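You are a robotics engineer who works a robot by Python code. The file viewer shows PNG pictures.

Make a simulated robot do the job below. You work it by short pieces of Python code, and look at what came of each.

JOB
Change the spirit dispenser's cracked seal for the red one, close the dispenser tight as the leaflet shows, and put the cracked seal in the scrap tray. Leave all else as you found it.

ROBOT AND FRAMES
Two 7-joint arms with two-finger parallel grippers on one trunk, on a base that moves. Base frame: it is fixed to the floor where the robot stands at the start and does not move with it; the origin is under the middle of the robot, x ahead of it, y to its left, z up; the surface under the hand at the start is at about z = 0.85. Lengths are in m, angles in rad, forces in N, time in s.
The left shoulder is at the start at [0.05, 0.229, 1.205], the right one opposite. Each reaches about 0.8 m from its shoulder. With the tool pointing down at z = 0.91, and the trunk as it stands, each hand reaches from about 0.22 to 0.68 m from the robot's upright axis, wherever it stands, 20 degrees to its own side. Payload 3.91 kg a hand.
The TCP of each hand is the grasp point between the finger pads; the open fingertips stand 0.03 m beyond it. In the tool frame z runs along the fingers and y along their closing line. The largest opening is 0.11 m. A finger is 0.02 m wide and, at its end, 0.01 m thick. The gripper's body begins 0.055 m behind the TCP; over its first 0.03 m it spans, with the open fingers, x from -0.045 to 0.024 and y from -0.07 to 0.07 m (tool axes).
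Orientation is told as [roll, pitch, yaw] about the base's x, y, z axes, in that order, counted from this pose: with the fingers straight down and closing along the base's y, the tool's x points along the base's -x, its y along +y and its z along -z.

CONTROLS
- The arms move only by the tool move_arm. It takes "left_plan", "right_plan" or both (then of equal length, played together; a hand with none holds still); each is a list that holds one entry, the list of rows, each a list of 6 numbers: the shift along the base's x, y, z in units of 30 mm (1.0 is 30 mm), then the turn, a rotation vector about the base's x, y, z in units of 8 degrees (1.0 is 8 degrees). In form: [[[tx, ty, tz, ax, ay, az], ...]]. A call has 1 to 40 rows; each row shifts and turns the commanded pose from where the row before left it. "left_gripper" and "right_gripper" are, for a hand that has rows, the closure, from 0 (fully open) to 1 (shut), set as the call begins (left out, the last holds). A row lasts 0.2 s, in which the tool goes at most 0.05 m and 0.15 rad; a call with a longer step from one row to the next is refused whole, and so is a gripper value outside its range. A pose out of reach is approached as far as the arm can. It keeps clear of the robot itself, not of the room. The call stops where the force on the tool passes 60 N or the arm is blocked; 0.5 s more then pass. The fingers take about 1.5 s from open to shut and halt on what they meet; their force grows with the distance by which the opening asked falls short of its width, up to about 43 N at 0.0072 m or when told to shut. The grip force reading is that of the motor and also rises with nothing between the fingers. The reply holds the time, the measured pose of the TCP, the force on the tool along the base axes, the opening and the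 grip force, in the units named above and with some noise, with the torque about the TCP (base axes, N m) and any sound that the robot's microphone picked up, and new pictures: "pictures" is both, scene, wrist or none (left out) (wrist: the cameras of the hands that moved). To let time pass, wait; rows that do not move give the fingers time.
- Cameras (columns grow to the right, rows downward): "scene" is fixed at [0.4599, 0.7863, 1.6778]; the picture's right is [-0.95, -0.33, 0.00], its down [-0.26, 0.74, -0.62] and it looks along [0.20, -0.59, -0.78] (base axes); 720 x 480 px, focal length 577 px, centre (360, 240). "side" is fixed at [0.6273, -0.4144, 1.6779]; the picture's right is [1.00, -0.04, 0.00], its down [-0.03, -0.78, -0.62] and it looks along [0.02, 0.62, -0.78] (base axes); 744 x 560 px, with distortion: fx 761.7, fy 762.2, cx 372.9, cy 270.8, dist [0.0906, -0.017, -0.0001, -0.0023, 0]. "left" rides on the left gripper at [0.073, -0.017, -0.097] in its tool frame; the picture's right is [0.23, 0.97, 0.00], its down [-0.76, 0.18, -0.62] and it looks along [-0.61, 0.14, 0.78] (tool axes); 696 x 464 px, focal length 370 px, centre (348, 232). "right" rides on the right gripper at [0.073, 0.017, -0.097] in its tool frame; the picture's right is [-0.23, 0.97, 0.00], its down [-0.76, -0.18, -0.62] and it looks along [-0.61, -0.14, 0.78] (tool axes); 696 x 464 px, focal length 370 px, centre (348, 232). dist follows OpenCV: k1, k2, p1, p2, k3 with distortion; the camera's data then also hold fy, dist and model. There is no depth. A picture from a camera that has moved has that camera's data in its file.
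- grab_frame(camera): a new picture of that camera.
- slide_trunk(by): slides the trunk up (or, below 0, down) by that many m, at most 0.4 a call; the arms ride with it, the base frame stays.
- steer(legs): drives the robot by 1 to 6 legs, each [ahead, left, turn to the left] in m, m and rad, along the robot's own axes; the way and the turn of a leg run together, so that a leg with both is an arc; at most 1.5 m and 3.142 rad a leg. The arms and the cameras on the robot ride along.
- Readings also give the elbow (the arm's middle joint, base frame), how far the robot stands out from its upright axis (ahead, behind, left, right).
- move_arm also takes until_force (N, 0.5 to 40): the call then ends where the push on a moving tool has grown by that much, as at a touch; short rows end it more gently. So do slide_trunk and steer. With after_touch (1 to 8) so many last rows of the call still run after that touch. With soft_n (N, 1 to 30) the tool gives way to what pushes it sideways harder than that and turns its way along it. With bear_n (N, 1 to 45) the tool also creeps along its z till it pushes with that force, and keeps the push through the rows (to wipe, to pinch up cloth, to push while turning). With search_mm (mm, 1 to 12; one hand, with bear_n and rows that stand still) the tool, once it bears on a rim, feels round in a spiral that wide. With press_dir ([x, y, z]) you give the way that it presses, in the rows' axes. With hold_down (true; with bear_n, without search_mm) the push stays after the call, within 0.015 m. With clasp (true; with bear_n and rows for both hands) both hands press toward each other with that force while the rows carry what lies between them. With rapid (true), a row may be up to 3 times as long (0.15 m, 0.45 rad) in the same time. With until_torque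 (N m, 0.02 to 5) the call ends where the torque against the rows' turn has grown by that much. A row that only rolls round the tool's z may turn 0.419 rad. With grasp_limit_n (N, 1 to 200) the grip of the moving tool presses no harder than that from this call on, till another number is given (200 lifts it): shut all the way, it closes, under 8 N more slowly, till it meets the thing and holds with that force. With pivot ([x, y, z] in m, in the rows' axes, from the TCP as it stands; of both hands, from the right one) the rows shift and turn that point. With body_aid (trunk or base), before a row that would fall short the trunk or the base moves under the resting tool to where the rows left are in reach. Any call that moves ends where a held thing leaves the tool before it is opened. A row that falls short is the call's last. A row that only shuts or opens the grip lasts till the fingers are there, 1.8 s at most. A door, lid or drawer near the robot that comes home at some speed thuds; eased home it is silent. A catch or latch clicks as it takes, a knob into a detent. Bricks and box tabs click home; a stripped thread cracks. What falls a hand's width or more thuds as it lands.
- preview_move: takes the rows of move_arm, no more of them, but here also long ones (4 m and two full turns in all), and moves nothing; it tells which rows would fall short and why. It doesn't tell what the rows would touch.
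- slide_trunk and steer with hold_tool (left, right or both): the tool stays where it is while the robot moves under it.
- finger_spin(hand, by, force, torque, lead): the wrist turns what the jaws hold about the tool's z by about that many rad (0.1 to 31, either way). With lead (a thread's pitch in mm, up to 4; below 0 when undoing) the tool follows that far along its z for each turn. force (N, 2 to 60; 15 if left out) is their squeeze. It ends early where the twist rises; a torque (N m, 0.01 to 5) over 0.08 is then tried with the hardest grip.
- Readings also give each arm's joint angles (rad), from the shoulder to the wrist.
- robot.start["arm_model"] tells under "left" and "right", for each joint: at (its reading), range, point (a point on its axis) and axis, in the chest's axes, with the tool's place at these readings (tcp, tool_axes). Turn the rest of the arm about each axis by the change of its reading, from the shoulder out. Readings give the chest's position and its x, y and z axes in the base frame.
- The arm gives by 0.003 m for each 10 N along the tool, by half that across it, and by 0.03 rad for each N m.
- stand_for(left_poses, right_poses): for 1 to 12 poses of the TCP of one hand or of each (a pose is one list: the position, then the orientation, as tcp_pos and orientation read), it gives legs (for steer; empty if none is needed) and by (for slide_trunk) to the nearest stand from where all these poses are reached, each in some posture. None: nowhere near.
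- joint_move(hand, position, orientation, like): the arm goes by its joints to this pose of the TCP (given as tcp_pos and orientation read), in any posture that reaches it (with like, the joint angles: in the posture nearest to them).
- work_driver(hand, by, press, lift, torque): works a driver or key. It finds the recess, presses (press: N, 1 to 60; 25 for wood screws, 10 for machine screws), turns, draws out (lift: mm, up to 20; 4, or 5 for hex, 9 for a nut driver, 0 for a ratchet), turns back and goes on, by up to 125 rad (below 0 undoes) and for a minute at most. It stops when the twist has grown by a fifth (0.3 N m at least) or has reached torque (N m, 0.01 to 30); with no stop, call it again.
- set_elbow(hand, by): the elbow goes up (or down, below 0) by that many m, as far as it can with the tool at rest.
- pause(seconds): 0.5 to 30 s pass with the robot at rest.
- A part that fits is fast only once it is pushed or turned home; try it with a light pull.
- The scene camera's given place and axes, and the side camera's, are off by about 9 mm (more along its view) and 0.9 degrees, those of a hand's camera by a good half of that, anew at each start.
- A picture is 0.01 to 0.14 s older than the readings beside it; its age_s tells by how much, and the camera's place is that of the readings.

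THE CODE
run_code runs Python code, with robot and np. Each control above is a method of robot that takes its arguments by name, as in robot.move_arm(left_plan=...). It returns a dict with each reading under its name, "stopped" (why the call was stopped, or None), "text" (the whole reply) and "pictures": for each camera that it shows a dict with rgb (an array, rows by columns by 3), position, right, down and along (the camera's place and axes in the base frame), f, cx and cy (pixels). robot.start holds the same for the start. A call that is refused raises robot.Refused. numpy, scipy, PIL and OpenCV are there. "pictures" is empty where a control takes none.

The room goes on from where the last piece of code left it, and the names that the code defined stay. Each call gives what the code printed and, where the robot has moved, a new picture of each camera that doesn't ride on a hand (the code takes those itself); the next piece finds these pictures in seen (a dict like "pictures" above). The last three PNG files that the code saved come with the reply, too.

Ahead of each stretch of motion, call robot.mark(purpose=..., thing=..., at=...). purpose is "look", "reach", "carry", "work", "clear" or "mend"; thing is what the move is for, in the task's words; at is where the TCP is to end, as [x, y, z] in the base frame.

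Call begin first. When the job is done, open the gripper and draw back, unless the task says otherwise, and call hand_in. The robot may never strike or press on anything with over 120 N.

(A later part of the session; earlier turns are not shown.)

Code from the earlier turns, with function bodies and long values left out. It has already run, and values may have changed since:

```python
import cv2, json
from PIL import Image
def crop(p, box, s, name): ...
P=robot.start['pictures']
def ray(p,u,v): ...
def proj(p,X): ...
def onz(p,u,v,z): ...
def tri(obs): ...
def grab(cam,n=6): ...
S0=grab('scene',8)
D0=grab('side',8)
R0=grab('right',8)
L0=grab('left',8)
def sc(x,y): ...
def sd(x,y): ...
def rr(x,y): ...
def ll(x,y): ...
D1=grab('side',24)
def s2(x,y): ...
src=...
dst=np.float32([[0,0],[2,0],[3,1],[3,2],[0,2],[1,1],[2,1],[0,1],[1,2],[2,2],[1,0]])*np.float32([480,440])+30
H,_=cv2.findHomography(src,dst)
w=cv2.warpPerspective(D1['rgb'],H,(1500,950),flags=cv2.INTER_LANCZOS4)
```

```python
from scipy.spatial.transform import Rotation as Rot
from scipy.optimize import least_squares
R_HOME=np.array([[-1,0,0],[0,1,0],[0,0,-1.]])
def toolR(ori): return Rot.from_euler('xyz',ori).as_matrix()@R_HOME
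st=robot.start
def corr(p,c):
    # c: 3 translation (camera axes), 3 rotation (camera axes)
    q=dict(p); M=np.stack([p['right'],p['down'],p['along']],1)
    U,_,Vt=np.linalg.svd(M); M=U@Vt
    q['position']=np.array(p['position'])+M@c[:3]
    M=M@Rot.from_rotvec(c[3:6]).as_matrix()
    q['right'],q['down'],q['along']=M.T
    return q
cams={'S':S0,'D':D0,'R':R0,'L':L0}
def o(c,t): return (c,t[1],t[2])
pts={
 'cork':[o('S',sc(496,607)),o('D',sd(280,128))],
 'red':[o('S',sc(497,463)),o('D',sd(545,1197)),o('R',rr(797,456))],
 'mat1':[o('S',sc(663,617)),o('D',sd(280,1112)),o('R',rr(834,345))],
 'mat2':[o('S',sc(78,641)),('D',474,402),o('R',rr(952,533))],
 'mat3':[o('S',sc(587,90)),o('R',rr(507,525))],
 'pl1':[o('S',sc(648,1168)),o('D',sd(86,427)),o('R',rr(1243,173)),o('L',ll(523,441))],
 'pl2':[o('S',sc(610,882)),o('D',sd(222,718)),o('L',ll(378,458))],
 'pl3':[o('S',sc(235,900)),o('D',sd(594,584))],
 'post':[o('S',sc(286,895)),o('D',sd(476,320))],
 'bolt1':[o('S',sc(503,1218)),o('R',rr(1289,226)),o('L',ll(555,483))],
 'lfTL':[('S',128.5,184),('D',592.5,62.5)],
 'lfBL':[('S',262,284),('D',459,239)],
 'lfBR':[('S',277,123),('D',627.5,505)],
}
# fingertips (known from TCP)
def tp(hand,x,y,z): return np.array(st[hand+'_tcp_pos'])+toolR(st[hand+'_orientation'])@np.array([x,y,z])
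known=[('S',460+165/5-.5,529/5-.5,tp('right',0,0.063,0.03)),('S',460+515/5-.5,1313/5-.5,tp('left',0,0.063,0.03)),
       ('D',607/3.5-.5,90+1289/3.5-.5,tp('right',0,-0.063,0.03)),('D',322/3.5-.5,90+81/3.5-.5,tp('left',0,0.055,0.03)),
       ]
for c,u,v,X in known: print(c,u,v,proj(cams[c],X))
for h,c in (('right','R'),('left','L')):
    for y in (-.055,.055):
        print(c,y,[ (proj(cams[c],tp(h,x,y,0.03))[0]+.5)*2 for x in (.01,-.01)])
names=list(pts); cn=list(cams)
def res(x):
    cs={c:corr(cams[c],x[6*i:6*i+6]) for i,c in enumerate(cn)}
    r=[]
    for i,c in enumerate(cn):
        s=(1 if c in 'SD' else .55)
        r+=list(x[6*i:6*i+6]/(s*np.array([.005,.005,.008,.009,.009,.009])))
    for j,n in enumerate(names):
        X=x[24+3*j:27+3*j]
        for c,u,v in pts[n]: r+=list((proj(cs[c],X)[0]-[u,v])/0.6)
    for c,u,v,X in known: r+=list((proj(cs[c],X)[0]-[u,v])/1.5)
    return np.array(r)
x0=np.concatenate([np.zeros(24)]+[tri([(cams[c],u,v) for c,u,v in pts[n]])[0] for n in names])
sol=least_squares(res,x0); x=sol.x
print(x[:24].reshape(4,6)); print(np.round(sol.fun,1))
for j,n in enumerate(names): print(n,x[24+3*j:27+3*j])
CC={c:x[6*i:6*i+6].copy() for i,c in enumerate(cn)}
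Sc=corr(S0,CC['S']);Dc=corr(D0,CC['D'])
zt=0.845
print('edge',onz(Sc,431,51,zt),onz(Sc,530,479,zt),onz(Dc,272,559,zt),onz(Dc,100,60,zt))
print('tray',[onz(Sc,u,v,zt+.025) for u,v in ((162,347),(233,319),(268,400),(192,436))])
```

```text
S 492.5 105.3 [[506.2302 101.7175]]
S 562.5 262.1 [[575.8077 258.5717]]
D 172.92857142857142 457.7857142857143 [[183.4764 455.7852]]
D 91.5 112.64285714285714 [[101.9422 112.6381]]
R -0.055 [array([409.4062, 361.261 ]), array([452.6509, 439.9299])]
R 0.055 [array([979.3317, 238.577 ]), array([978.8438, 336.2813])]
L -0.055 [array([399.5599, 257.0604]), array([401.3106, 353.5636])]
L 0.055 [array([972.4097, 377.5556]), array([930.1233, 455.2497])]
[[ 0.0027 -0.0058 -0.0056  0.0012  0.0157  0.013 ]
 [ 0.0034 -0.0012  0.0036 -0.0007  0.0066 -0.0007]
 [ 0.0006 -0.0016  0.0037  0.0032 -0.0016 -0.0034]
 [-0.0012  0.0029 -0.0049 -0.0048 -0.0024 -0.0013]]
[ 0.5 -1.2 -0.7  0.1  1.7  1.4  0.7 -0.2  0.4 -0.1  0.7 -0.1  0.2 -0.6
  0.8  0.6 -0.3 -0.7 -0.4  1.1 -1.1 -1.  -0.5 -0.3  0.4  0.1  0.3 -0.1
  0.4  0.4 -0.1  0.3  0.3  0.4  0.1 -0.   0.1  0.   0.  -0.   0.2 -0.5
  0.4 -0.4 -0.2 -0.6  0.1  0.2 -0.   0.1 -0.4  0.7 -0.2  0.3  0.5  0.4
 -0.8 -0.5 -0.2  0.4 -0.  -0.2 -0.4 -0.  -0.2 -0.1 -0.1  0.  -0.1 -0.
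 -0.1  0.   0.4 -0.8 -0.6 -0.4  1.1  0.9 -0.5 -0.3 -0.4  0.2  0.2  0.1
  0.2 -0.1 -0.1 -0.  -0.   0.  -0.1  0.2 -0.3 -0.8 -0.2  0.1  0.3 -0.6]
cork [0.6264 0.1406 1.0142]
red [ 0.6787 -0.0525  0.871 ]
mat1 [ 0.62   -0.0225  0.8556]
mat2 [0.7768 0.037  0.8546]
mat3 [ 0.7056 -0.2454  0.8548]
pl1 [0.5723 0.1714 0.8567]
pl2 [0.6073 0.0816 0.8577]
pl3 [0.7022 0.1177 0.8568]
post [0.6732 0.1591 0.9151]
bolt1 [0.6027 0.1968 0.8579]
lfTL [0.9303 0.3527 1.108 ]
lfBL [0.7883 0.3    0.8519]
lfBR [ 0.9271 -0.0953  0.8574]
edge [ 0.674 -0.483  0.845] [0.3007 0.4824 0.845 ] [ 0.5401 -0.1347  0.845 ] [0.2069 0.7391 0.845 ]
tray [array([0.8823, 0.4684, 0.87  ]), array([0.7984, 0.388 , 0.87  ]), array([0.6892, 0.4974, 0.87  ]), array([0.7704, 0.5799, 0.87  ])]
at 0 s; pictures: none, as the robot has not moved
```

```python
TH=np.radians(21.2); n_=np.array([np.cos(TH),np.sin(TH),0]); t_=np.array([-np.sin(TH),np.cos(TH),0]); ez=np.array([0,0,1.])
def nt(X): return np.array([X@n_,X@t_,X[2]])
def W(n,t,z): return n*n_+t*t_+z*ez
Lc=corr(L0,CC['L']);Rc=corr(R0,CC['R'])
print('legs',nt(onz(Lc,122,57,0)),nt(onz(Lc,472,3,0)),nt(onz(Rc,267,85,0)))
print('wheels',onz(Sc,553,465,0.07),onz(Sc,561,385,0.07))
print('edge',nt(onz(Sc,431,51,.85)),nt(onz(Sc,530,479,.85)))
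for j,n in enumerate(names): print(n,nt(x[24+3*j:27+3*j]))
print('tray',[nt(onz(Sc,u,v,.875)) for u,v in ((162,347),(233,319),(268,400),(192,436))])
def pose(n,t,z,yaw,pitch=0): return list(W(n,t,z))+[0,pitch,TH+np.radians(yaw)]
for lp in ([pose(.635,-.095,.95,0),pose(.614,-.294,.89,-70),pose(.90,.165,.90,0)],
           [pose(.635,-.095,.95,0),pose(.614,-.294,.89,-70),pose(.90,.165,.90,0,-.4)],
           [pose(.635,-.095,.95,0),pose(.614,-.294,.89,-70)]):
    r=robot.stand_for(left_poses=lp,right_poses=[pose(.635,-.095,1.0,0),pose(.635,-.095,1.08,0)])
    print(r if not isinstance(r,dict) else r.get('text',r))
crop(S0,(520,230,720,480),4,'a.png')
```

```text
legs [ 0.5264 -0.6361  0.    ] [0.5312 0.4292 0.    ] [ 0.5196 -0.6151  0.    ]
wheels [0.101  0.1476 0.07  ] [ 0.1034 -0.0962  0.07  ]
edge [ 0.4552 -0.6866  0.85  ] [0.4564 0.3423 0.85  ]
cork [ 0.6349 -0.0954  1.0142]
red [ 0.6138 -0.2944  0.871 ]
mat1 [ 0.5699 -0.2451  0.8556]
mat2 [ 0.7376 -0.2464  0.8546]
mat3 [ 0.5691 -0.4839  0.8548]
pl1 [ 0.5955 -0.0472  0.8567]
pl2 [ 0.5957 -0.1436  0.8577]
pl3 [ 0.6973 -0.1442  0.8568]
post [ 0.6852 -0.0952  0.9151]
bolt1 [ 0.633  -0.0345  0.8579]
lfTL [ 0.9949 -0.0076  1.108 ]
lfBL [ 0.8435 -0.0054  0.8519]
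lfBR [ 0.8299 -0.4242  0.8574]
tray [array([0.9903, 0.1204, 0.875 ]), array([0.8836, 0.076 , 0.875 ]), array([0.8217, 0.2167, 0.875 ]), array([0.9266, 0.2639, 0.875 ])]
legs: [[0.3, 0.0, 0.0], [0.0, 0.0, 0.262]]
by: -0.1
legs: [[0.3, 0.0, 0.0], [0.0, 0.0, 0.262]]
by: -0.1
legs: [[0.3, -0.075, 0.0], [0.0, 0.0, 0.262]]
by: 0.0
at 0 s; pictures: scene, side, a.png
```

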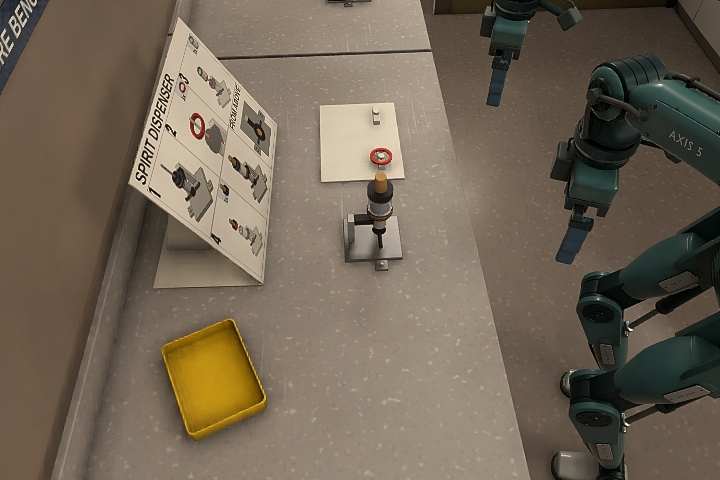

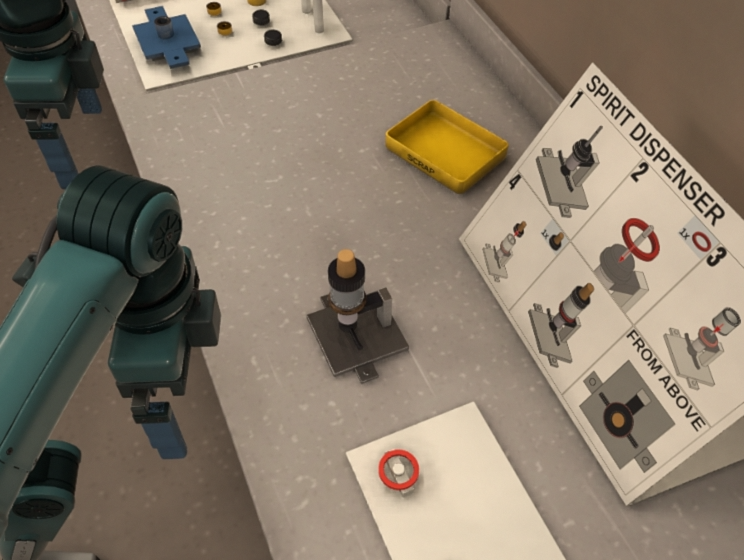

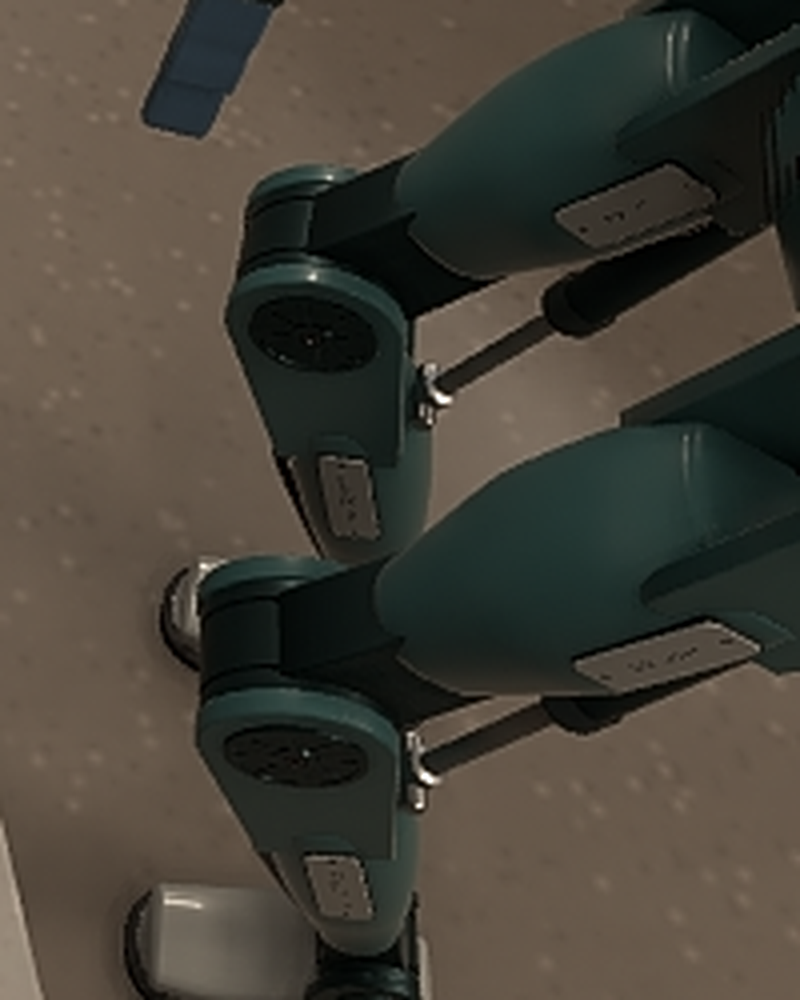

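```python
AM=robot.start['arm_model']
def fk(hand,q):
    m=AM[hand]; R=np.eye(3); p=np.zeros(3); pts_=[]
    for i in range(7):
        a=np.array(m['axis'][i]);a=a/np.linalg.norm(a); c=np.array(m['point'][i])
        pts_.append(R@c+p)
        Ri=Rot.from_rotvec(a*(q[i]-m['at'][i])).as_matrix()
        p=p+R@(c-Ri@c); R=R@Ri
    return R@np.array(m['tcp'])+p, R@np.array(m['tool_axes']).T, np.array(pts_)
def ik(hand,P_,R_,q0):
    lo,hi=np.array(AM[hand]['range']).T
    mid=(lo+hi)/2
    def f(q):
        p,R,_=fk(hand,q)
        return np.concatenate([(p-P_)*100,Rot.from_matrix(R@R_.T).as_rotvec()*20,0.02*(q-q0),0.05*((q-mid)/(hi-lo)*2)**5])
    s=least_squares(f,np.clip(q0,lo+.031,hi-.031),bounds=(lo+.03,hi-.03))
    return s.x,np.linalg.norm(s.fun[:3])*10,np.linalg.norm(s.fun[3:6])/20
def test(stand,zc,hand,ps):
    sn,stt,hd=stand; q=np.array(AM[hand]['at'])
    Rz=Rot.from_euler('z',np.radians(hd)).as_matrix()
    for (n,t,z,yaw,pit) in ps:
        P_=Rz.T@np.array([n-sn,t-stt,z-zc]); R_=Rz.T@toolR([0,np.radians(pit),np.radians(yaw)])
        q,e,er=ik(hand,P_,R_,q); print('  ',hand,(n,t,z,yaw,pit),np.round(q,2),'err mm %.1f rad %.3f'%(e,er))
for stand,zc in (((.23,-.11,0),1.205),((.25,-.11,0),1.205),((.25,-.11,0),1.14)):
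    print(stand,zc)
    test(stand,zc,'left',[(.635,-.095,1.06,0,0),(.635,-.095,.95,0,0),(.68,-.29,.89,-20,0),(.635,-.095,.95,0,0),(.88,.16,.89,0,0),(.88,.16,.89,20,-25),(.635,-.095,1.06,-30,0),(.614,-.294,.895,-80,0)])
    test(stand,zc,'right',[(.635,-.095,1.06,0,0),(.635,-.095,1.0,0,0),(.635,-.095,1.0,90,0),(.635,-.095,1.0,-60,0),(.55,-.52,1.08,0,0)])
```

```text
(0.23, -0.11, 0) 1.205
   left (0.635, -0.095, 1.06, 0, 0) [-1.12  2.54  1.24  2.04  1.86 -1.12  1.35] err mm 54.0 rad 0.233
   left (0.635, -0.095, 0.95, 0, 0) [-1.12  2.54  0.94  2.12  1.69 -0.8   1.37] err mm 82.7 rad 0.284
   left (0.68, -0.29, 0.89, -20, 0) [-1.12  2.54  0.93  2.14  1.62 -0.5   1.09] err mm 253.4 rad 0.580
   left (0.635, -0.095, 0.95, 0, 0) [-1.12  2.54  0.94  2.12  1.69 -0.8   1.37] err mm 82.7 rad 0.284
   left (0.88, 0.16, 0.89, 0, 0) [-1.12  2.54  0.51  1.43  2.14 -0.63  0.43] err mm 98.2 rad 0.289
   left (0.88, 0.16, 0.89, 20, -25) [-1.12  2.54  0.49  1.55  1.46 -0.46  1.36] err mm 83.1 rad 0.174
   left (0.635, -0.095, 1.06, -30, 0) [-1.12  2.54  1.24  2.04  1.86 -1.12  0.83] err mm 54.0 rad 0.233
   left (0.614, -0.294, 0.895, -80, 0) [-1.12  2.54  0.95  2.23  1.58 -0.51  0.15] err mm 243.2 rad 0.569
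   right (0.635, -0.095, 1.06, 0, 0) [ 1.78  0.23 -1.66  1.7  -1.38  1.51 -1.69] err mm 0.0 rad 0.000
   right (0.635, -0.095, 1.0, 0, 0) [ 1.7   0.22 -1.77  1.71 -1.46  1.39 -1.67] err mm 0.0 rad 0.000
   right (0.635, -0.095, 1.0, 90, 0) [ 1.74  0.21 -1.8   1.83 -1.57  1.35 -2.97] err mm 17.2 rad 0.166
   right (0.635, -0.095, 1.0, -60, 0) [ 1.75  0.21 -1.81  1.71 -1.42  1.34 -0.63] err mm 0.0 rad 0.000
   right (0.55, -0.52, 1.08, 0, 0) [ 1.74  1.61 -1.5   2.13 -1.45  1.77 -2.62] err mm 0.0 rad 0.000
(0.25, -0.11, 0) 1.205
   left (0.635, -0.095, 1.06, 0, 0) [-1.12  2.54  1.25  2.09  1.85 -1.13  1.4 ] err mm 50.9 rad 0.221
   left (0.635, -0.095, 0.95, 0, 0) [-1.12  2.54  0.94  2.16  1.67 -0.81  1.42] err mm 79.4 rad 0.275
   left (0.68, -0.29, 0.89, -20, 0) [-1.12  2.54  0.93  2.17  1.61 -0.5   1.12] err mm 249.6 rad 0.574
   left (0.635, -0.095, 0.95, 0, 0) [-1.12  2.54  0.94  2.16  1.67 -0.81  1.42] err mm 79.4 rad 0.275
   left (0.88, 0.16, 0.89, 0, 0) [-1.12  2.54  0.51  1.45  2.13 -0.64  0.45] err mm 86.5 rad 0.259
   left (0.88, 0.16, 0.89, 20, -25) [-1.12  2.54  0.49  1.58  1.42 -0.48  1.41] err mm 71.3 rad 0.154
   left (0.635, -0.095, 1.06, -30, 0) [-1.12  2.54  1.25  2.09  1.85 -1.13  0.87] err mm 50.9 rad 0.221
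   left (0.614, -0.294, 0.895, -80, 0) [-1.12  2.54  0.95  2.26  1.57 -0.51  0.19] err mm 241.1 rad 0.566
   right (0.635, -0.095, 1.06, 0, 0) [ 1.78  0.24 -1.65  1.77 -1.37  1.5  -1.62] err mm 0.0 rad 0.000
   right (0.635, -0.095, 1.0, 0, 0) [ 1.71  0.23 -1.77  1.78 -1.47  1.38 -1.61] err mm 0.0 rad 0.000
   right (0.635, -0.095, 1.0, 90, 0) [ 1.7   0.22 -1.76  1.87 -1.57  1.39 -2.97] err mm 13.2 rad 0.125
   right (0.635, -0.095, 1.0, -60, 0) [ 1.74  0.22 -1.8   1.78 -1.44  1.35 -0.56] err mm 0.0 rad 0.000
   right (0.55, -0.52, 1.08, 0, 0) [ 1.61  1.68 -1.37  2.19 -1.43  1.77 -2.62] err mm 0.0 rad 0.000
(0.25, -0.11, 0) 1.14
   left (0.635, -0.095, 1.06, 0, 0) [-1.12  2.54  1.44  2.03  1.94 -1.31  1.39] err mm 45.6 rad 0.211
   left (0.635, -0.095, 0.95, 0, 0) [-1.12  2.54  1.13  2.13  1.78 -1.    1.41] err mm 59.4 rad 0.239
   left (0.68, -0.29, 0.89, -20, 0) [-1.12  2.54  1.05  2.15  1.69 -0.58  1.1 ] err mm 220.6 rad 0.587
   left (0.635, -0.095, 0.95, 0, 0) [-1.12  2.54  1.13  2.13  1.78 -1.    1.41] err mm 59.4 rad 0.239
   left (0.88, 0.16, 0.89, 0, 0) [-1.12  2.54  0.64  1.36  2.12 -0.85  0.43] err mm 58.3 rad 0.214
   left (0.88, 0.16, 0.89, 20, -25) [-1.12  2.54  0.63  1.52  1.53 -0.66  1.27] err mm 36.9 rad 0.107
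   left (0.635, -0.095, 1.06, -30, 0) [-1.12  2.54  1.44  2.03  1.94 -1.31  0.86] err mm 45.6 rad 0.211
   left (0.614, -0.294, 0.895, -80, 0) [-1.12  2.54  1.08  2.25  1.66 -0.6   0.17] err mm 212.4 rad 0.578
   right (0.635, -0.095, 1.06, 0, 0) [ 1.95  0.23 -1.64  1.72 -1.2   1.54 -1.68] err mm 0.0 rad 0.000
   right (0.635, -0.095, 1.0, 0, 0) [ 1.89  0.23 -1.76  1.77 -1.28  1.41 -1.65] err mm 0.0 rad 0.000
   right (0.635, -0.095, 1.0, 90, 0) [ 1.59  0.22 -1.43  1.85 -1.57  1.72 -2.97] err mm 15.9 rad 0.131
   right (0.635, -0.095, 1.0, -60, 0) [ 1.85  0.23 -1.71  1.77 -1.31  1.44 -0.59] err mm 0.0 rad 0.000
   right (0.55, -0.52, 1.08, 0, 0) [ 1.79  1.6  -1.32  2.11 -1.32  1.98 -2.58] err mm 0.0 rad 0.000
at 0 s; pictures: none, as the robot has not moved
```

```python
rng=np.random.default_rng(0)
lo,hi=np.array(AM['left']['range']).T
stand=(.25,-.12,0);zc=1.17
sols=[]
for k in range(40):
    q0=rng.uniform(lo,hi)
    P_=np.array([.635-stand[0],-.095-stand[1],.97-zc])
    q=q0
    for it in range(4): q,e,er=ik('left',P_,toolR([0,0,0]),q)
    if e<1 and er<.01: sols.append(q)
sols=np.array(sols); sols=sols[np.lexsort((sols[:,0],np.sign(sols[:,5])))]
for q in sols: print(np.round(q,2),'elbow',np.round(fk('left',q)[2][3]+[0,0,zc],2))
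```

```text
[ 1.71  0.36 -1.76  1.88  1.66 -1.4   1.5 ] elbow [0.34 0.32 1.21]
[ 1.72  0.36 -1.76  1.88  1.66 -1.4   1.5 ] elbow [0.34 0.32 1.21]
[ 1.72  0.36 -1.76  1.88  1.66 -1.4   1.5 ] elbow [0.34 0.32 1.21]
[ 1.72  0.36 -1.76  1.88  1.66 -1.4   1.5 ] elbow [0.34 0.32 1.21]
[ 1.72  0.36 -1.76  1.88  1.66 -1.39  1.5 ] elbow [0.34 0.32 1.21]
[ 1.72  0.36 -1.77  1.88  1.66 -1.39  1.5 ] elbow [0.34 0.32 1.21]
[ 1.72  0.36 -1.77  1.88  1.66 -1.39  1.5 ] elbow [0.34 0.32 1.21]
[ 1.73  0.35 -1.77  1.88  1.67 -1.39  1.5 ] elbow [0.34 0.32 1.21]
[ 1.73  0.35 -1.77  1.88  1.67 -1.39  1.5 ] elbow [0.34 0.32 1.21]
[ 1.74  0.35 -1.78  1.88  1.68 -1.38  1.5 ] elbow [0.34 0.32 1.22]
[ 1.75  0.35 -1.79  1.88  1.68 -1.37  1.5 ] elbow [0.34 0.32 1.22]
[ 1.74  0.35 -1.78  1.88 -1.47  1.38 -1.64] elbow [0.34 0.32 1.22]
[ 1.74  0.35 -1.78  1.88 -1.47  1.38 -1.64] elbow [0.34 0.32 1.22]
[ 1.75  0.35 -1.79  1.88 -1.46  1.37 -1.64] elbow [0.34 0.32 1.22]
[ 1.75  0.35 -1.79  1.88 -1.46  1.37 -1.64] elbow [0.34 0.32 1.22]
at 0 s; pictures: none, as the robot has not moved
```

```python
QL=np.array([1.72,0.36,-1.76,1.88,1.66,-1.4,1.5])
def test(stand,zc,hand,ps,q=None):
    sn,stt,hd=stand; q=np.array(AM[hand]['at']) if q is None else q
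    Rz=Rot.from_euler('z',np.radians(hd)).as_matrix()
    for (n,t,z,yaw,pit) in ps:
        P_=Rz.T@np.array([n-sn,t-stt,z-zc]); R_=Rz.T@toolR([0,np.radians(pit),np.radians(yaw)])
        for it in range(3): q,e,er=ik(hand,P_,R_,q)
        print('  ',hand,(n,t,z,yaw,pit),np.round(q,2),'err mm %.1f rad %.3f'%(e,er),'elb',np.round(fk(hand,q)[2][3]+[0,0,zc],2))
for stand,zc in (((.25,-.12,0),1.205),((.26,-.14,0),1.205),((.24,-.15,0),1.205)):
    print(stand,zc)
    test(stand,zc,'left',[(.635,-.095,1.06,0,0),(.635,-.095,.95,0,0),(.70,-.29,.89,-20,0),(.635,-.095,.95,0,0),(.88,.16,.89,0,0),(.88,.16,.89,20,-20),(.635,-.095,1.06,-30,0),(.614,-.294,.895,-80,0)],QL)
qa=np.array(AM['left']['at'])
for tgt in ([.345,.233,1.13],[.36,.2,1.10]):
    q=QL
    for it in range(3): q,e,er=ik('left',np.array(tgt)-[0,0,1.205],toolR([0,0,-.5]),q)
    print(q)
    for s in np.linspace(0,1,9):
        p,R,pp=fk('left',qa+(q-qa)*s); print(np.round(p+[0,0,1.205],3),np.round(R[:,2],2),np.round(pp[3]+[0,0,1.205],2))
print(robot.preview_move(left_plan=[[[1.2,-7,-2,0,0,0]]])['text'])
```

```text
(0.25, -0.12, 0) 1.205
   left (0.635, -0.095, 1.06, 0, 0) [ 1.88  0.36 -1.76  1.87  1.83 -1.41  1.47] err mm 0.0 rad 0.000 elb [0.33 0.32 1.29]
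   left (0.635, -0.095, 0.95, 0, 0) [ 1.57  0.35 -1.78  1.86  1.51 -1.37  1.51] err mm 0.0 rad 0.000 elb [0.35 0.32 1.2 ]
   left (0.7, -0.29, 0.89, -20, 0) [ 1.27 -0.37 -1.57  0.79  1.29 -1.45  0.83] err mm 0.2 rad 0.001 elb [0.32 0.1  1.12]
   left (0.635, -0.095, 0.95, 0, 0) [ 1.55  0.35 -1.76  1.86  1.5  -1.39  1.51] err mm 0.0 rad 0.000 elb [0.35 0.32 1.2 ]
   left (0.88, 0.16, 0.89, 0, 0) [ 1.36  0.37 -1.56  0.59  1.52 -1.37  0.22] err mm 0.0 rad 0.000 elb [0.34 0.32 1.14]
   left (0.88, 0.16, 0.89, 20, -20) [ 1.27  0.6  -1.48  1.13  1.09 -1.18  0.96] err mm 0.0 rad 0.000 elb [0.3  0.39 1.13]
   left (0.635, -0.095, 1.06, -30, 0) [ 1.87  0.36 -1.75  1.87  1.82 -1.42  0.94] err mm 0.0 rad 0.000 elb [0.34 0.32 1.29]
   left (0.614, -0.294, 0.895, -80, 0) [ 1.27 -0.28 -1.65  1.21  1.3  -1.48  0.12] err mm 0.0 rad 0.000 elb [0.33 0.12 1.12]
(0.26, -0.14, 0) 1.205
   left (0.635, -0.095, 1.06, 0, 0) [ 1.89  0.42 -1.76  1.95  1.82 -1.41  1.47] err mm 0.0 rad 0.000 elb [0.33 0.34 1.29]
   left (0.635, -0.095, 0.95, 0, 0) [ 1.57  0.42 -1.78  1.94  1.49 -1.37  1.52] err mm 0.0 rad 0.000 elb [0.34 0.34 1.2 ]
   left (0.7, -0.29, 0.89, -20, 0) [ 1.29 -0.27 -1.62  0.97  1.34 -1.44  0.92] err mm 0.0 rad 0.000 elb [0.33 0.13 1.12]
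   left (0.635, -0.095, 0.95, 0, 0) [ 1.56  0.42 -1.77  1.94  1.48 -1.39  1.52] err mm 0.0 rad 0.000 elb [0.34 0.34 1.2 ]
   left (0.88, 0.16, 0.89, 0, 0) [ 1.36  0.46 -1.57  0.69  1.52 -1.36  0.23] err mm 0.0 rad 0.000 elb [0.33 0.35 1.14]
   left (0.88, 0.16, 0.89, 20, -20) [ 1.26  0.67 -1.48  1.18  1.09 -1.17  0.95] err mm 0.0 rad 0.000 elb [0.29 0.41 1.13]
   left (0.635, -0.095, 1.06, -30, 0) [ 1.88  0.43 -1.75  1.95  1.81 -1.42  0.95] err mm 0.0 rad 0.000 elb [0.33 0.34 1.29]
   left (0.614, -0.294, 0.895, -80, 0) [ 1.3  -0.21 -1.68  1.34  1.32 -1.46  0.18] err mm 0.0 rad 0.000 elb [0.34 0.14 1.12]
(0.24, -0.15, 0) 1.205
   left (0.635, -0.095, 1.06, 0, 0) [ 1.88  0.45 -1.77  1.89  1.82 -1.42  1.4 ] err mm 0.0 rad 0.000 elb [0.33 0.34 1.29]
   left (0.635, -0.095, 0.95, 0, 0) [ 1.57  0.44 -1.78  1.88  1.5  -1.37  1.45] err mm 0.0 rad 0.000 elb [0.34 0.34 1.2 ]
   left (0.7, -0.29, 0.89, -20, 0) [ 1.3  -0.26 -1.62  0.91  1.35 -1.43  0.85] err mm 0.0 rad 0.000 elb [0.33 0.13 1.13]
   left (0.635, -0.095, 0.95, 0, 0) [ 1.55  0.45 -1.76  1.88  1.49 -1.39  1.44] err mm 0.0 rad 0.000 elb [0.34 0.34 1.2 ]
   left (0.88, 0.16, 0.89, 0, 0) [ 1.35  0.29 -1.51  0.32  1.51 -1.37  0.03] err mm 0.0 rad 0.000 elb [0.35 0.3  1.14]
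   left (0.88, 0.16, 0.89, 20, -20) [ 1.25  0.61 -1.44  1.04  1.11 -1.15  0.85] err mm 0.0 rad 0.000 elb [0.3  0.39 1.12]
   left (0.635, -0.095, 1.06, -30, 0) [ 1.87  0.45 -1.76  1.89  1.81 -1.43  0.88] err mm 0.0 rad 0.000 elb [0.33 0.35 1.29]
   left (0.614, -0.294, 0.895, -80, 0) [ 1.31 -0.19 -1.68  1.31  1.34 -1.45  0.13] err mm 0.0 rad 0.000 elb [0.34 0.15 1.13]
[ 2.1893  1.0598 -1.8539  2.1842  1.9616 -1.6185  0.5911]
[0.345 0.234 1.131] [ 0. -0. -1.] [0.16 0.46 1.38]
[0.339 0.3   1.147] [ 0.06 -0.04 -1.  ] [0.09 0.49 1.36]
[0.327 0.338 1.145] [ 0.1  -0.13 -0.99] [0.05 0.52 1.32]
[0.32  0.344 1.131] [ 0.12 -0.26 -0.96] [0.03 0.53 1.27]
[0.324 0.324 1.117] [ 0.1  -0.37 -0.92] [0.05 0.54 1.23]
[0.332 0.289 1.111] [ 0.04 -0.42 -0.91] [0.09 0.54 1.2 ]
[0.338 0.254 1.112] [-0.01 -0.37 -0.93] [0.13 0.53 1.21]
[0.341 0.232 1.118] [-0.03 -0.23 -0.97] [0.17 0.51 1.24]
[0.345 0.233 1.13 ] [-0. -0. -1.] [0.19 0.49 1.3 ]
[ 2.0598  0.9468 -1.8251  2.1608  1.886  -1.5401  0.6729]
[0.345 0.234 1.131] [ 0. -0. -1.] [0.16 0.46 1.38]
[0.342 0.3   1.143] [ 0.07 -0.05 -1.  ] [0.09 0.5  1.36]
[0.332 0.336 1.136] [ 0.11 -0.16 -0.98] [0.05 0.52 1.31]
[0.329 0.339 1.118] [ 0.12 -0.29 -0.95] [0.04 0.53 1.26]
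[0.336 0.313 1.101] [ 0.09 -0.4  -0.91] [0.06 0.54 1.22]
[0.345 0.271 1.092] [ 0.03 -0.45 -0.89] [0.11 0.53 1.19]
[0.351 0.228 1.091] [-0.03 -0.4  -0.92] [0.16 0.52 1.2 ]
[0.354 0.201 1.093] [-0.05 -0.24 -0.97] [0.2  0.5  1.23]
[0.36 0.2  1.1 ] [-0. -0. -1.] [0.23 0.47 1.29]
left hand would fall short: row 1 (row 1: joint 1, 2 at its end (1 is at the shoulder); short by 0.071 m and 0.0 rad; another posture of the arm reaches the last pose; with body_aid the robot looks for a place from which the rows are in reach)
at 0 s; pictures: scene, side
```

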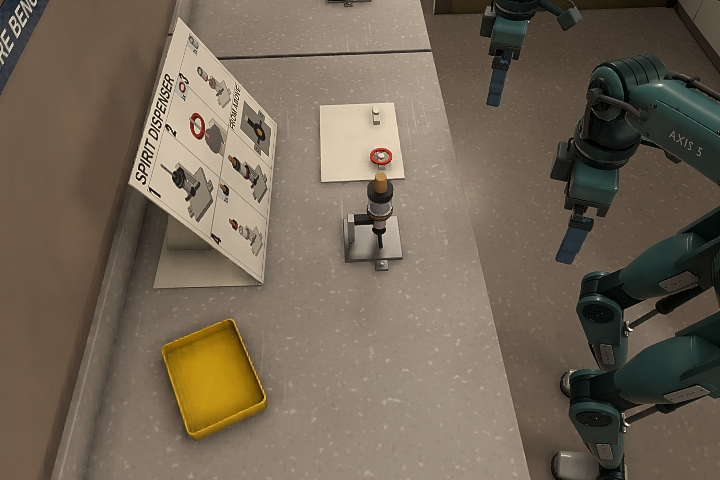

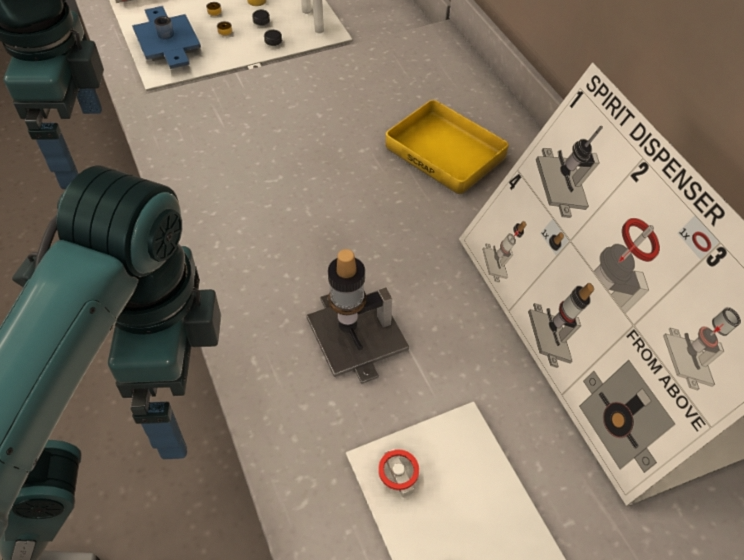

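```python
def show(r,keys=None):
    print(r['text'])
G=W(.255,-.14,0); th=TH
V=np.array([[np.sin(th)/th,-(1-np.cos(th))/th],[(1-np.cos(th))/th,np.sin(th)/th]])
al=np.linalg.solve(V,G[:2]); print(G,al)
robot.mark(purpose='reach',thing="spirit dispenser's cap",at=list(W(.255+.481,-.14-.067,1.114)))
r=robot.steer(legs=[[float(al[0]),float(al[1]),float(th)]]); show(r)
def grab(cam,n=6):
    ps=[];rs=[]
    for i in range(n):
        r=robot.grab_frame(camera=cam); rs.append(r)
        ps.append(r['pictures'][cam] if 'pictures' in r else r)
    q=dict(ps[-1]); q['rgb']=np.mean([p['rgb'].astype(float) for p in ps],0).round().astype(np.uint8)
    for k in ['position','right','down','along']:
        q[k]=np.mean([p[k] for p in ps],0)
    q['sd']=np.std([p['position'] for p in ps],0); q['r']=rs[-1]
    return q
R1=grab('right',8);L1=grab('left',8)
print(R1['position'],R1['sd'],R1['r'].keys())
crop(R1,(0,0,696,464),2,'a.png');crop(L1,(0,0,696,464),2,'b.png')
```

```text
[ 0.2884 -0.0383  0.    ] [ 0.278  -0.0912]
time_s: 2.3
left_tcp_pos: [0.5238, 0.3027, 1.1307]
left_orientation: [0.0, 0.001, 0.373]
left_force: [1.4, -0.3, -1.0]
left_wrist_torque: [0.0, 0.0, -0.02]
left_grip_width: 0.1099
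left_grip_force: 0.1
left_joint angles: [-0.485, 2.246, 0.73, 2.183, 2.129, -1.342, 0.946]
left_elbow: [0.2631, 0.447, 1.3791]
right_tcp_pos: [0.7597, 0.0736, 1.1165]
right_orientation: [0.001, -0.001, 0.371]
right_force: [-0.3, 0.3, 0.4]
right_wrist_torque: [0.0, -0.02, 0.0]
right_grip_width: 0.1101
right_grip_force: 0.1
right_joint angles: [1.641, 0.37, -1.349, 1.504, -1.52, 1.82, -1.993]
right_elbow: [0.7236, -0.2159, 1.2289]
trunk travel left (down, up): [-0.425, 0.078]
robot x, y, heading: [0.2843, -0.0421, 0.378]
stands out: [0.528, 0.295, 0.534, 0.389]
chest position: [0.2871, -0.0401, 1.2056]
chest axes: [[0.9317, 0.3634, -0.0004], [-0.3634, 0.9317, 0.0001], [0.0004, 0.0001, 1.0]]
[0.6869 0.0637 1.2107] [0. 0. 0.] dict_keys(['stopped', 'text', 'taken', 'pictures'])
at 2 s; pictures: scene, side, a.png, b.png
```

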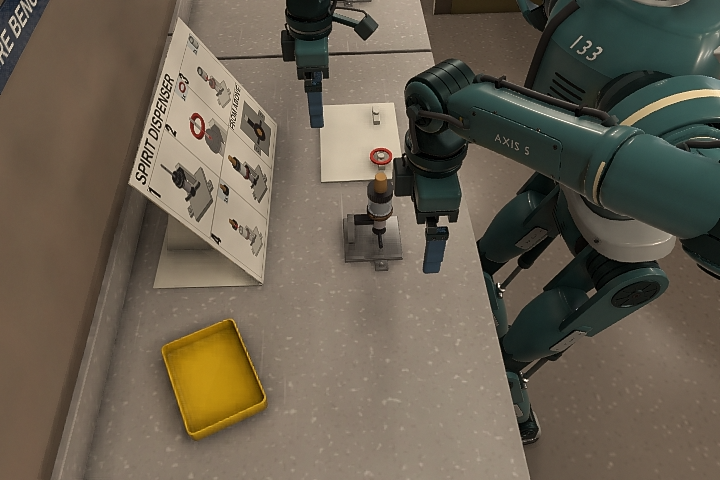

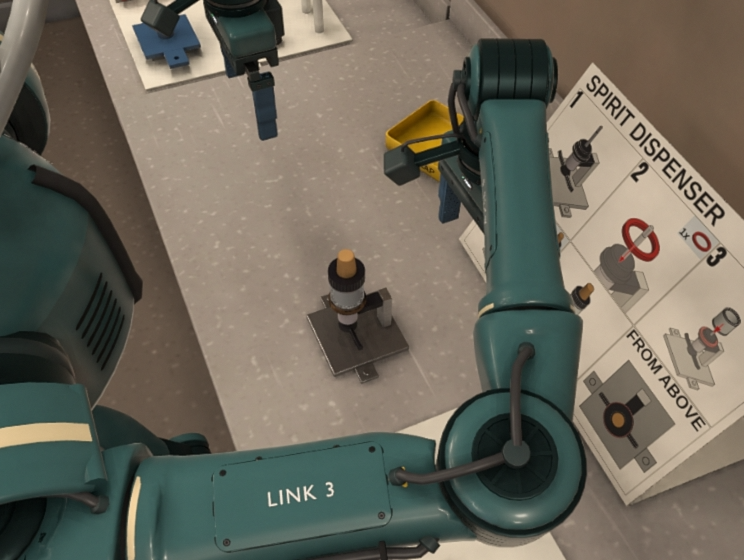

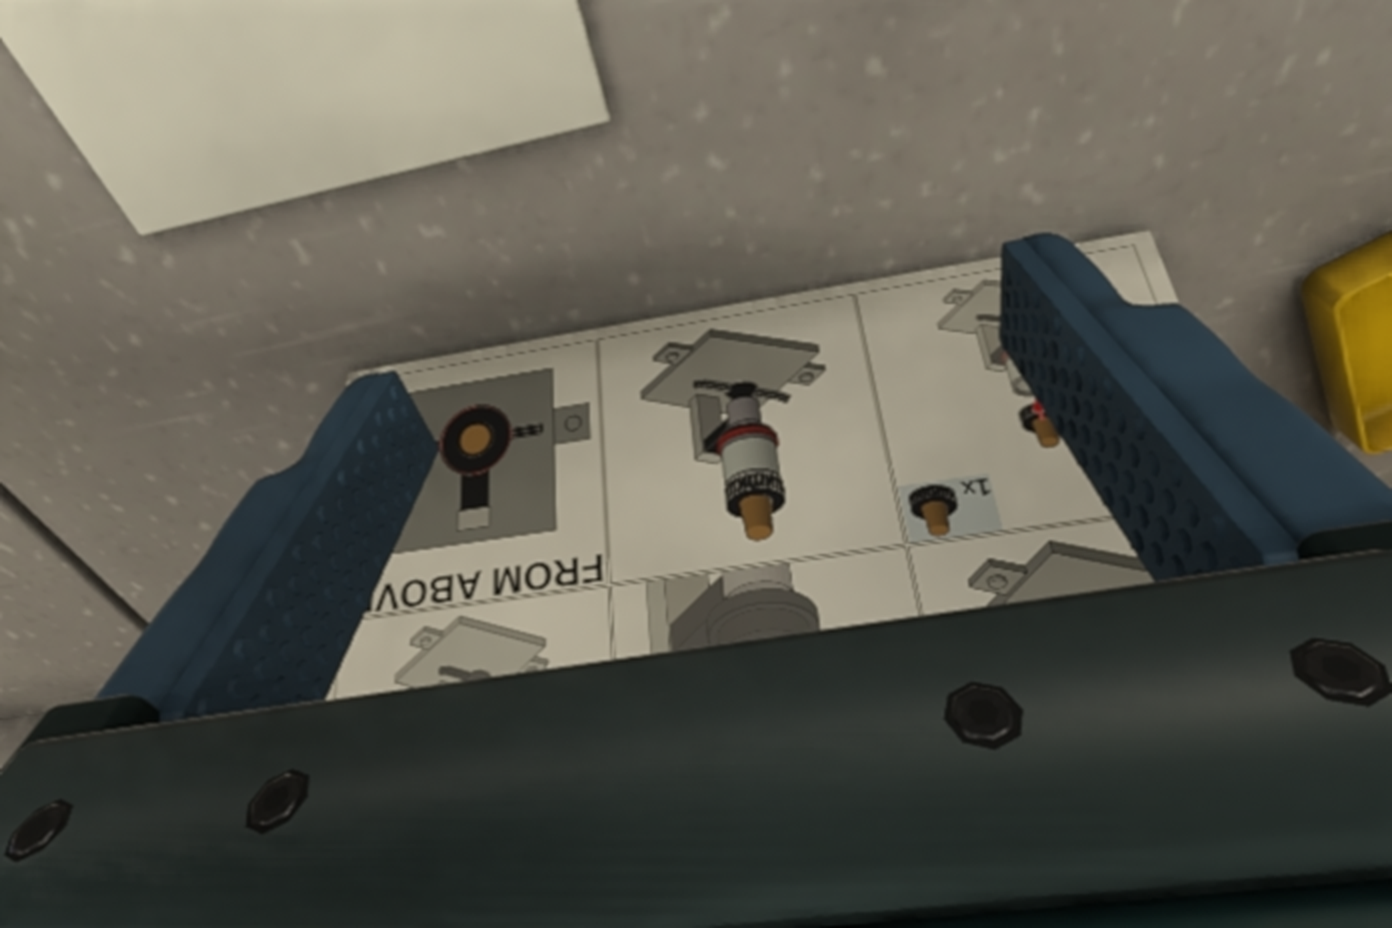

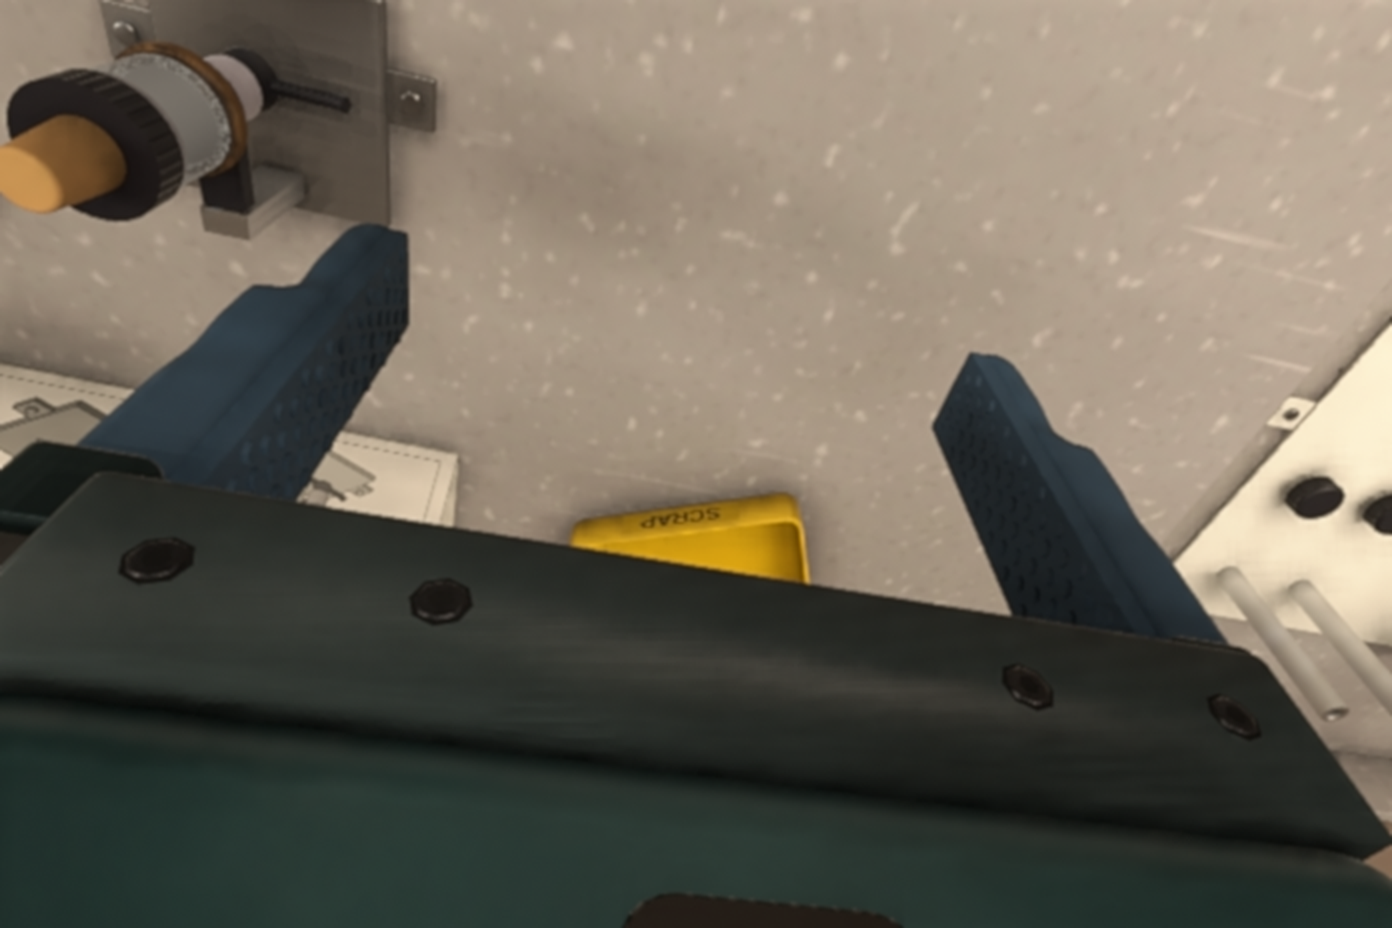

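```python
print(R0['position'],P['right']['position'],L0['position'],P['left']['position'])
print(R0['along'],P['right']['along'])
print(R1['r']['text'],R1['r']['taken'])
for p in (R0,R1,L0,L1): print(p['position'],p['right'],p['down'],p['along'])
ST1=r
crop(L1,(0,0,230,130),6,'a.png')
S1=grab('scene',8);D2=grab('side',8)
crop(S1,(270,0,470,290),4.5,'b.png');crop(D2,(200,0,500,240),4.5,'c.png')
```

```text
[ 0.4108 -0.0489  1.2118] [ 0.4108 -0.0489  1.2118] [0.2717 0.2177 1.227 ] [0.2717 0.2177 1.227 ]
[ 0.6074 -0.1424 -0.7816] [ 0.6074 -0.1424 -0.7816]
taken 
[ 0.4108 -0.0489  1.2118] [ 0.2278  0.9737 -0.0004] [ 0.7611 -0.1777  0.6238] [ 0.6074 -0.1424 -0.7816]
[0.6869 0.0637 1.2107] [-0.1403  0.9901 -0.0006] [0.7742 0.1101 0.6233] [ 0.6172  0.0869 -0.782 ]
[0.2717 0.2177 1.227 ] [-0.2283  0.9736 -0.0002] [0.7612 0.1787 0.6234] [ 0.607   0.1422 -0.7819]
[0.4597 0.2607 1.2281] [-0.5661  0.8244  0.0002] [0.6456 0.4432 0.622 ] [ 0.5126  0.3522 -0.783 ]
at 2 s; pictures: a.png, b.png, c.png
```

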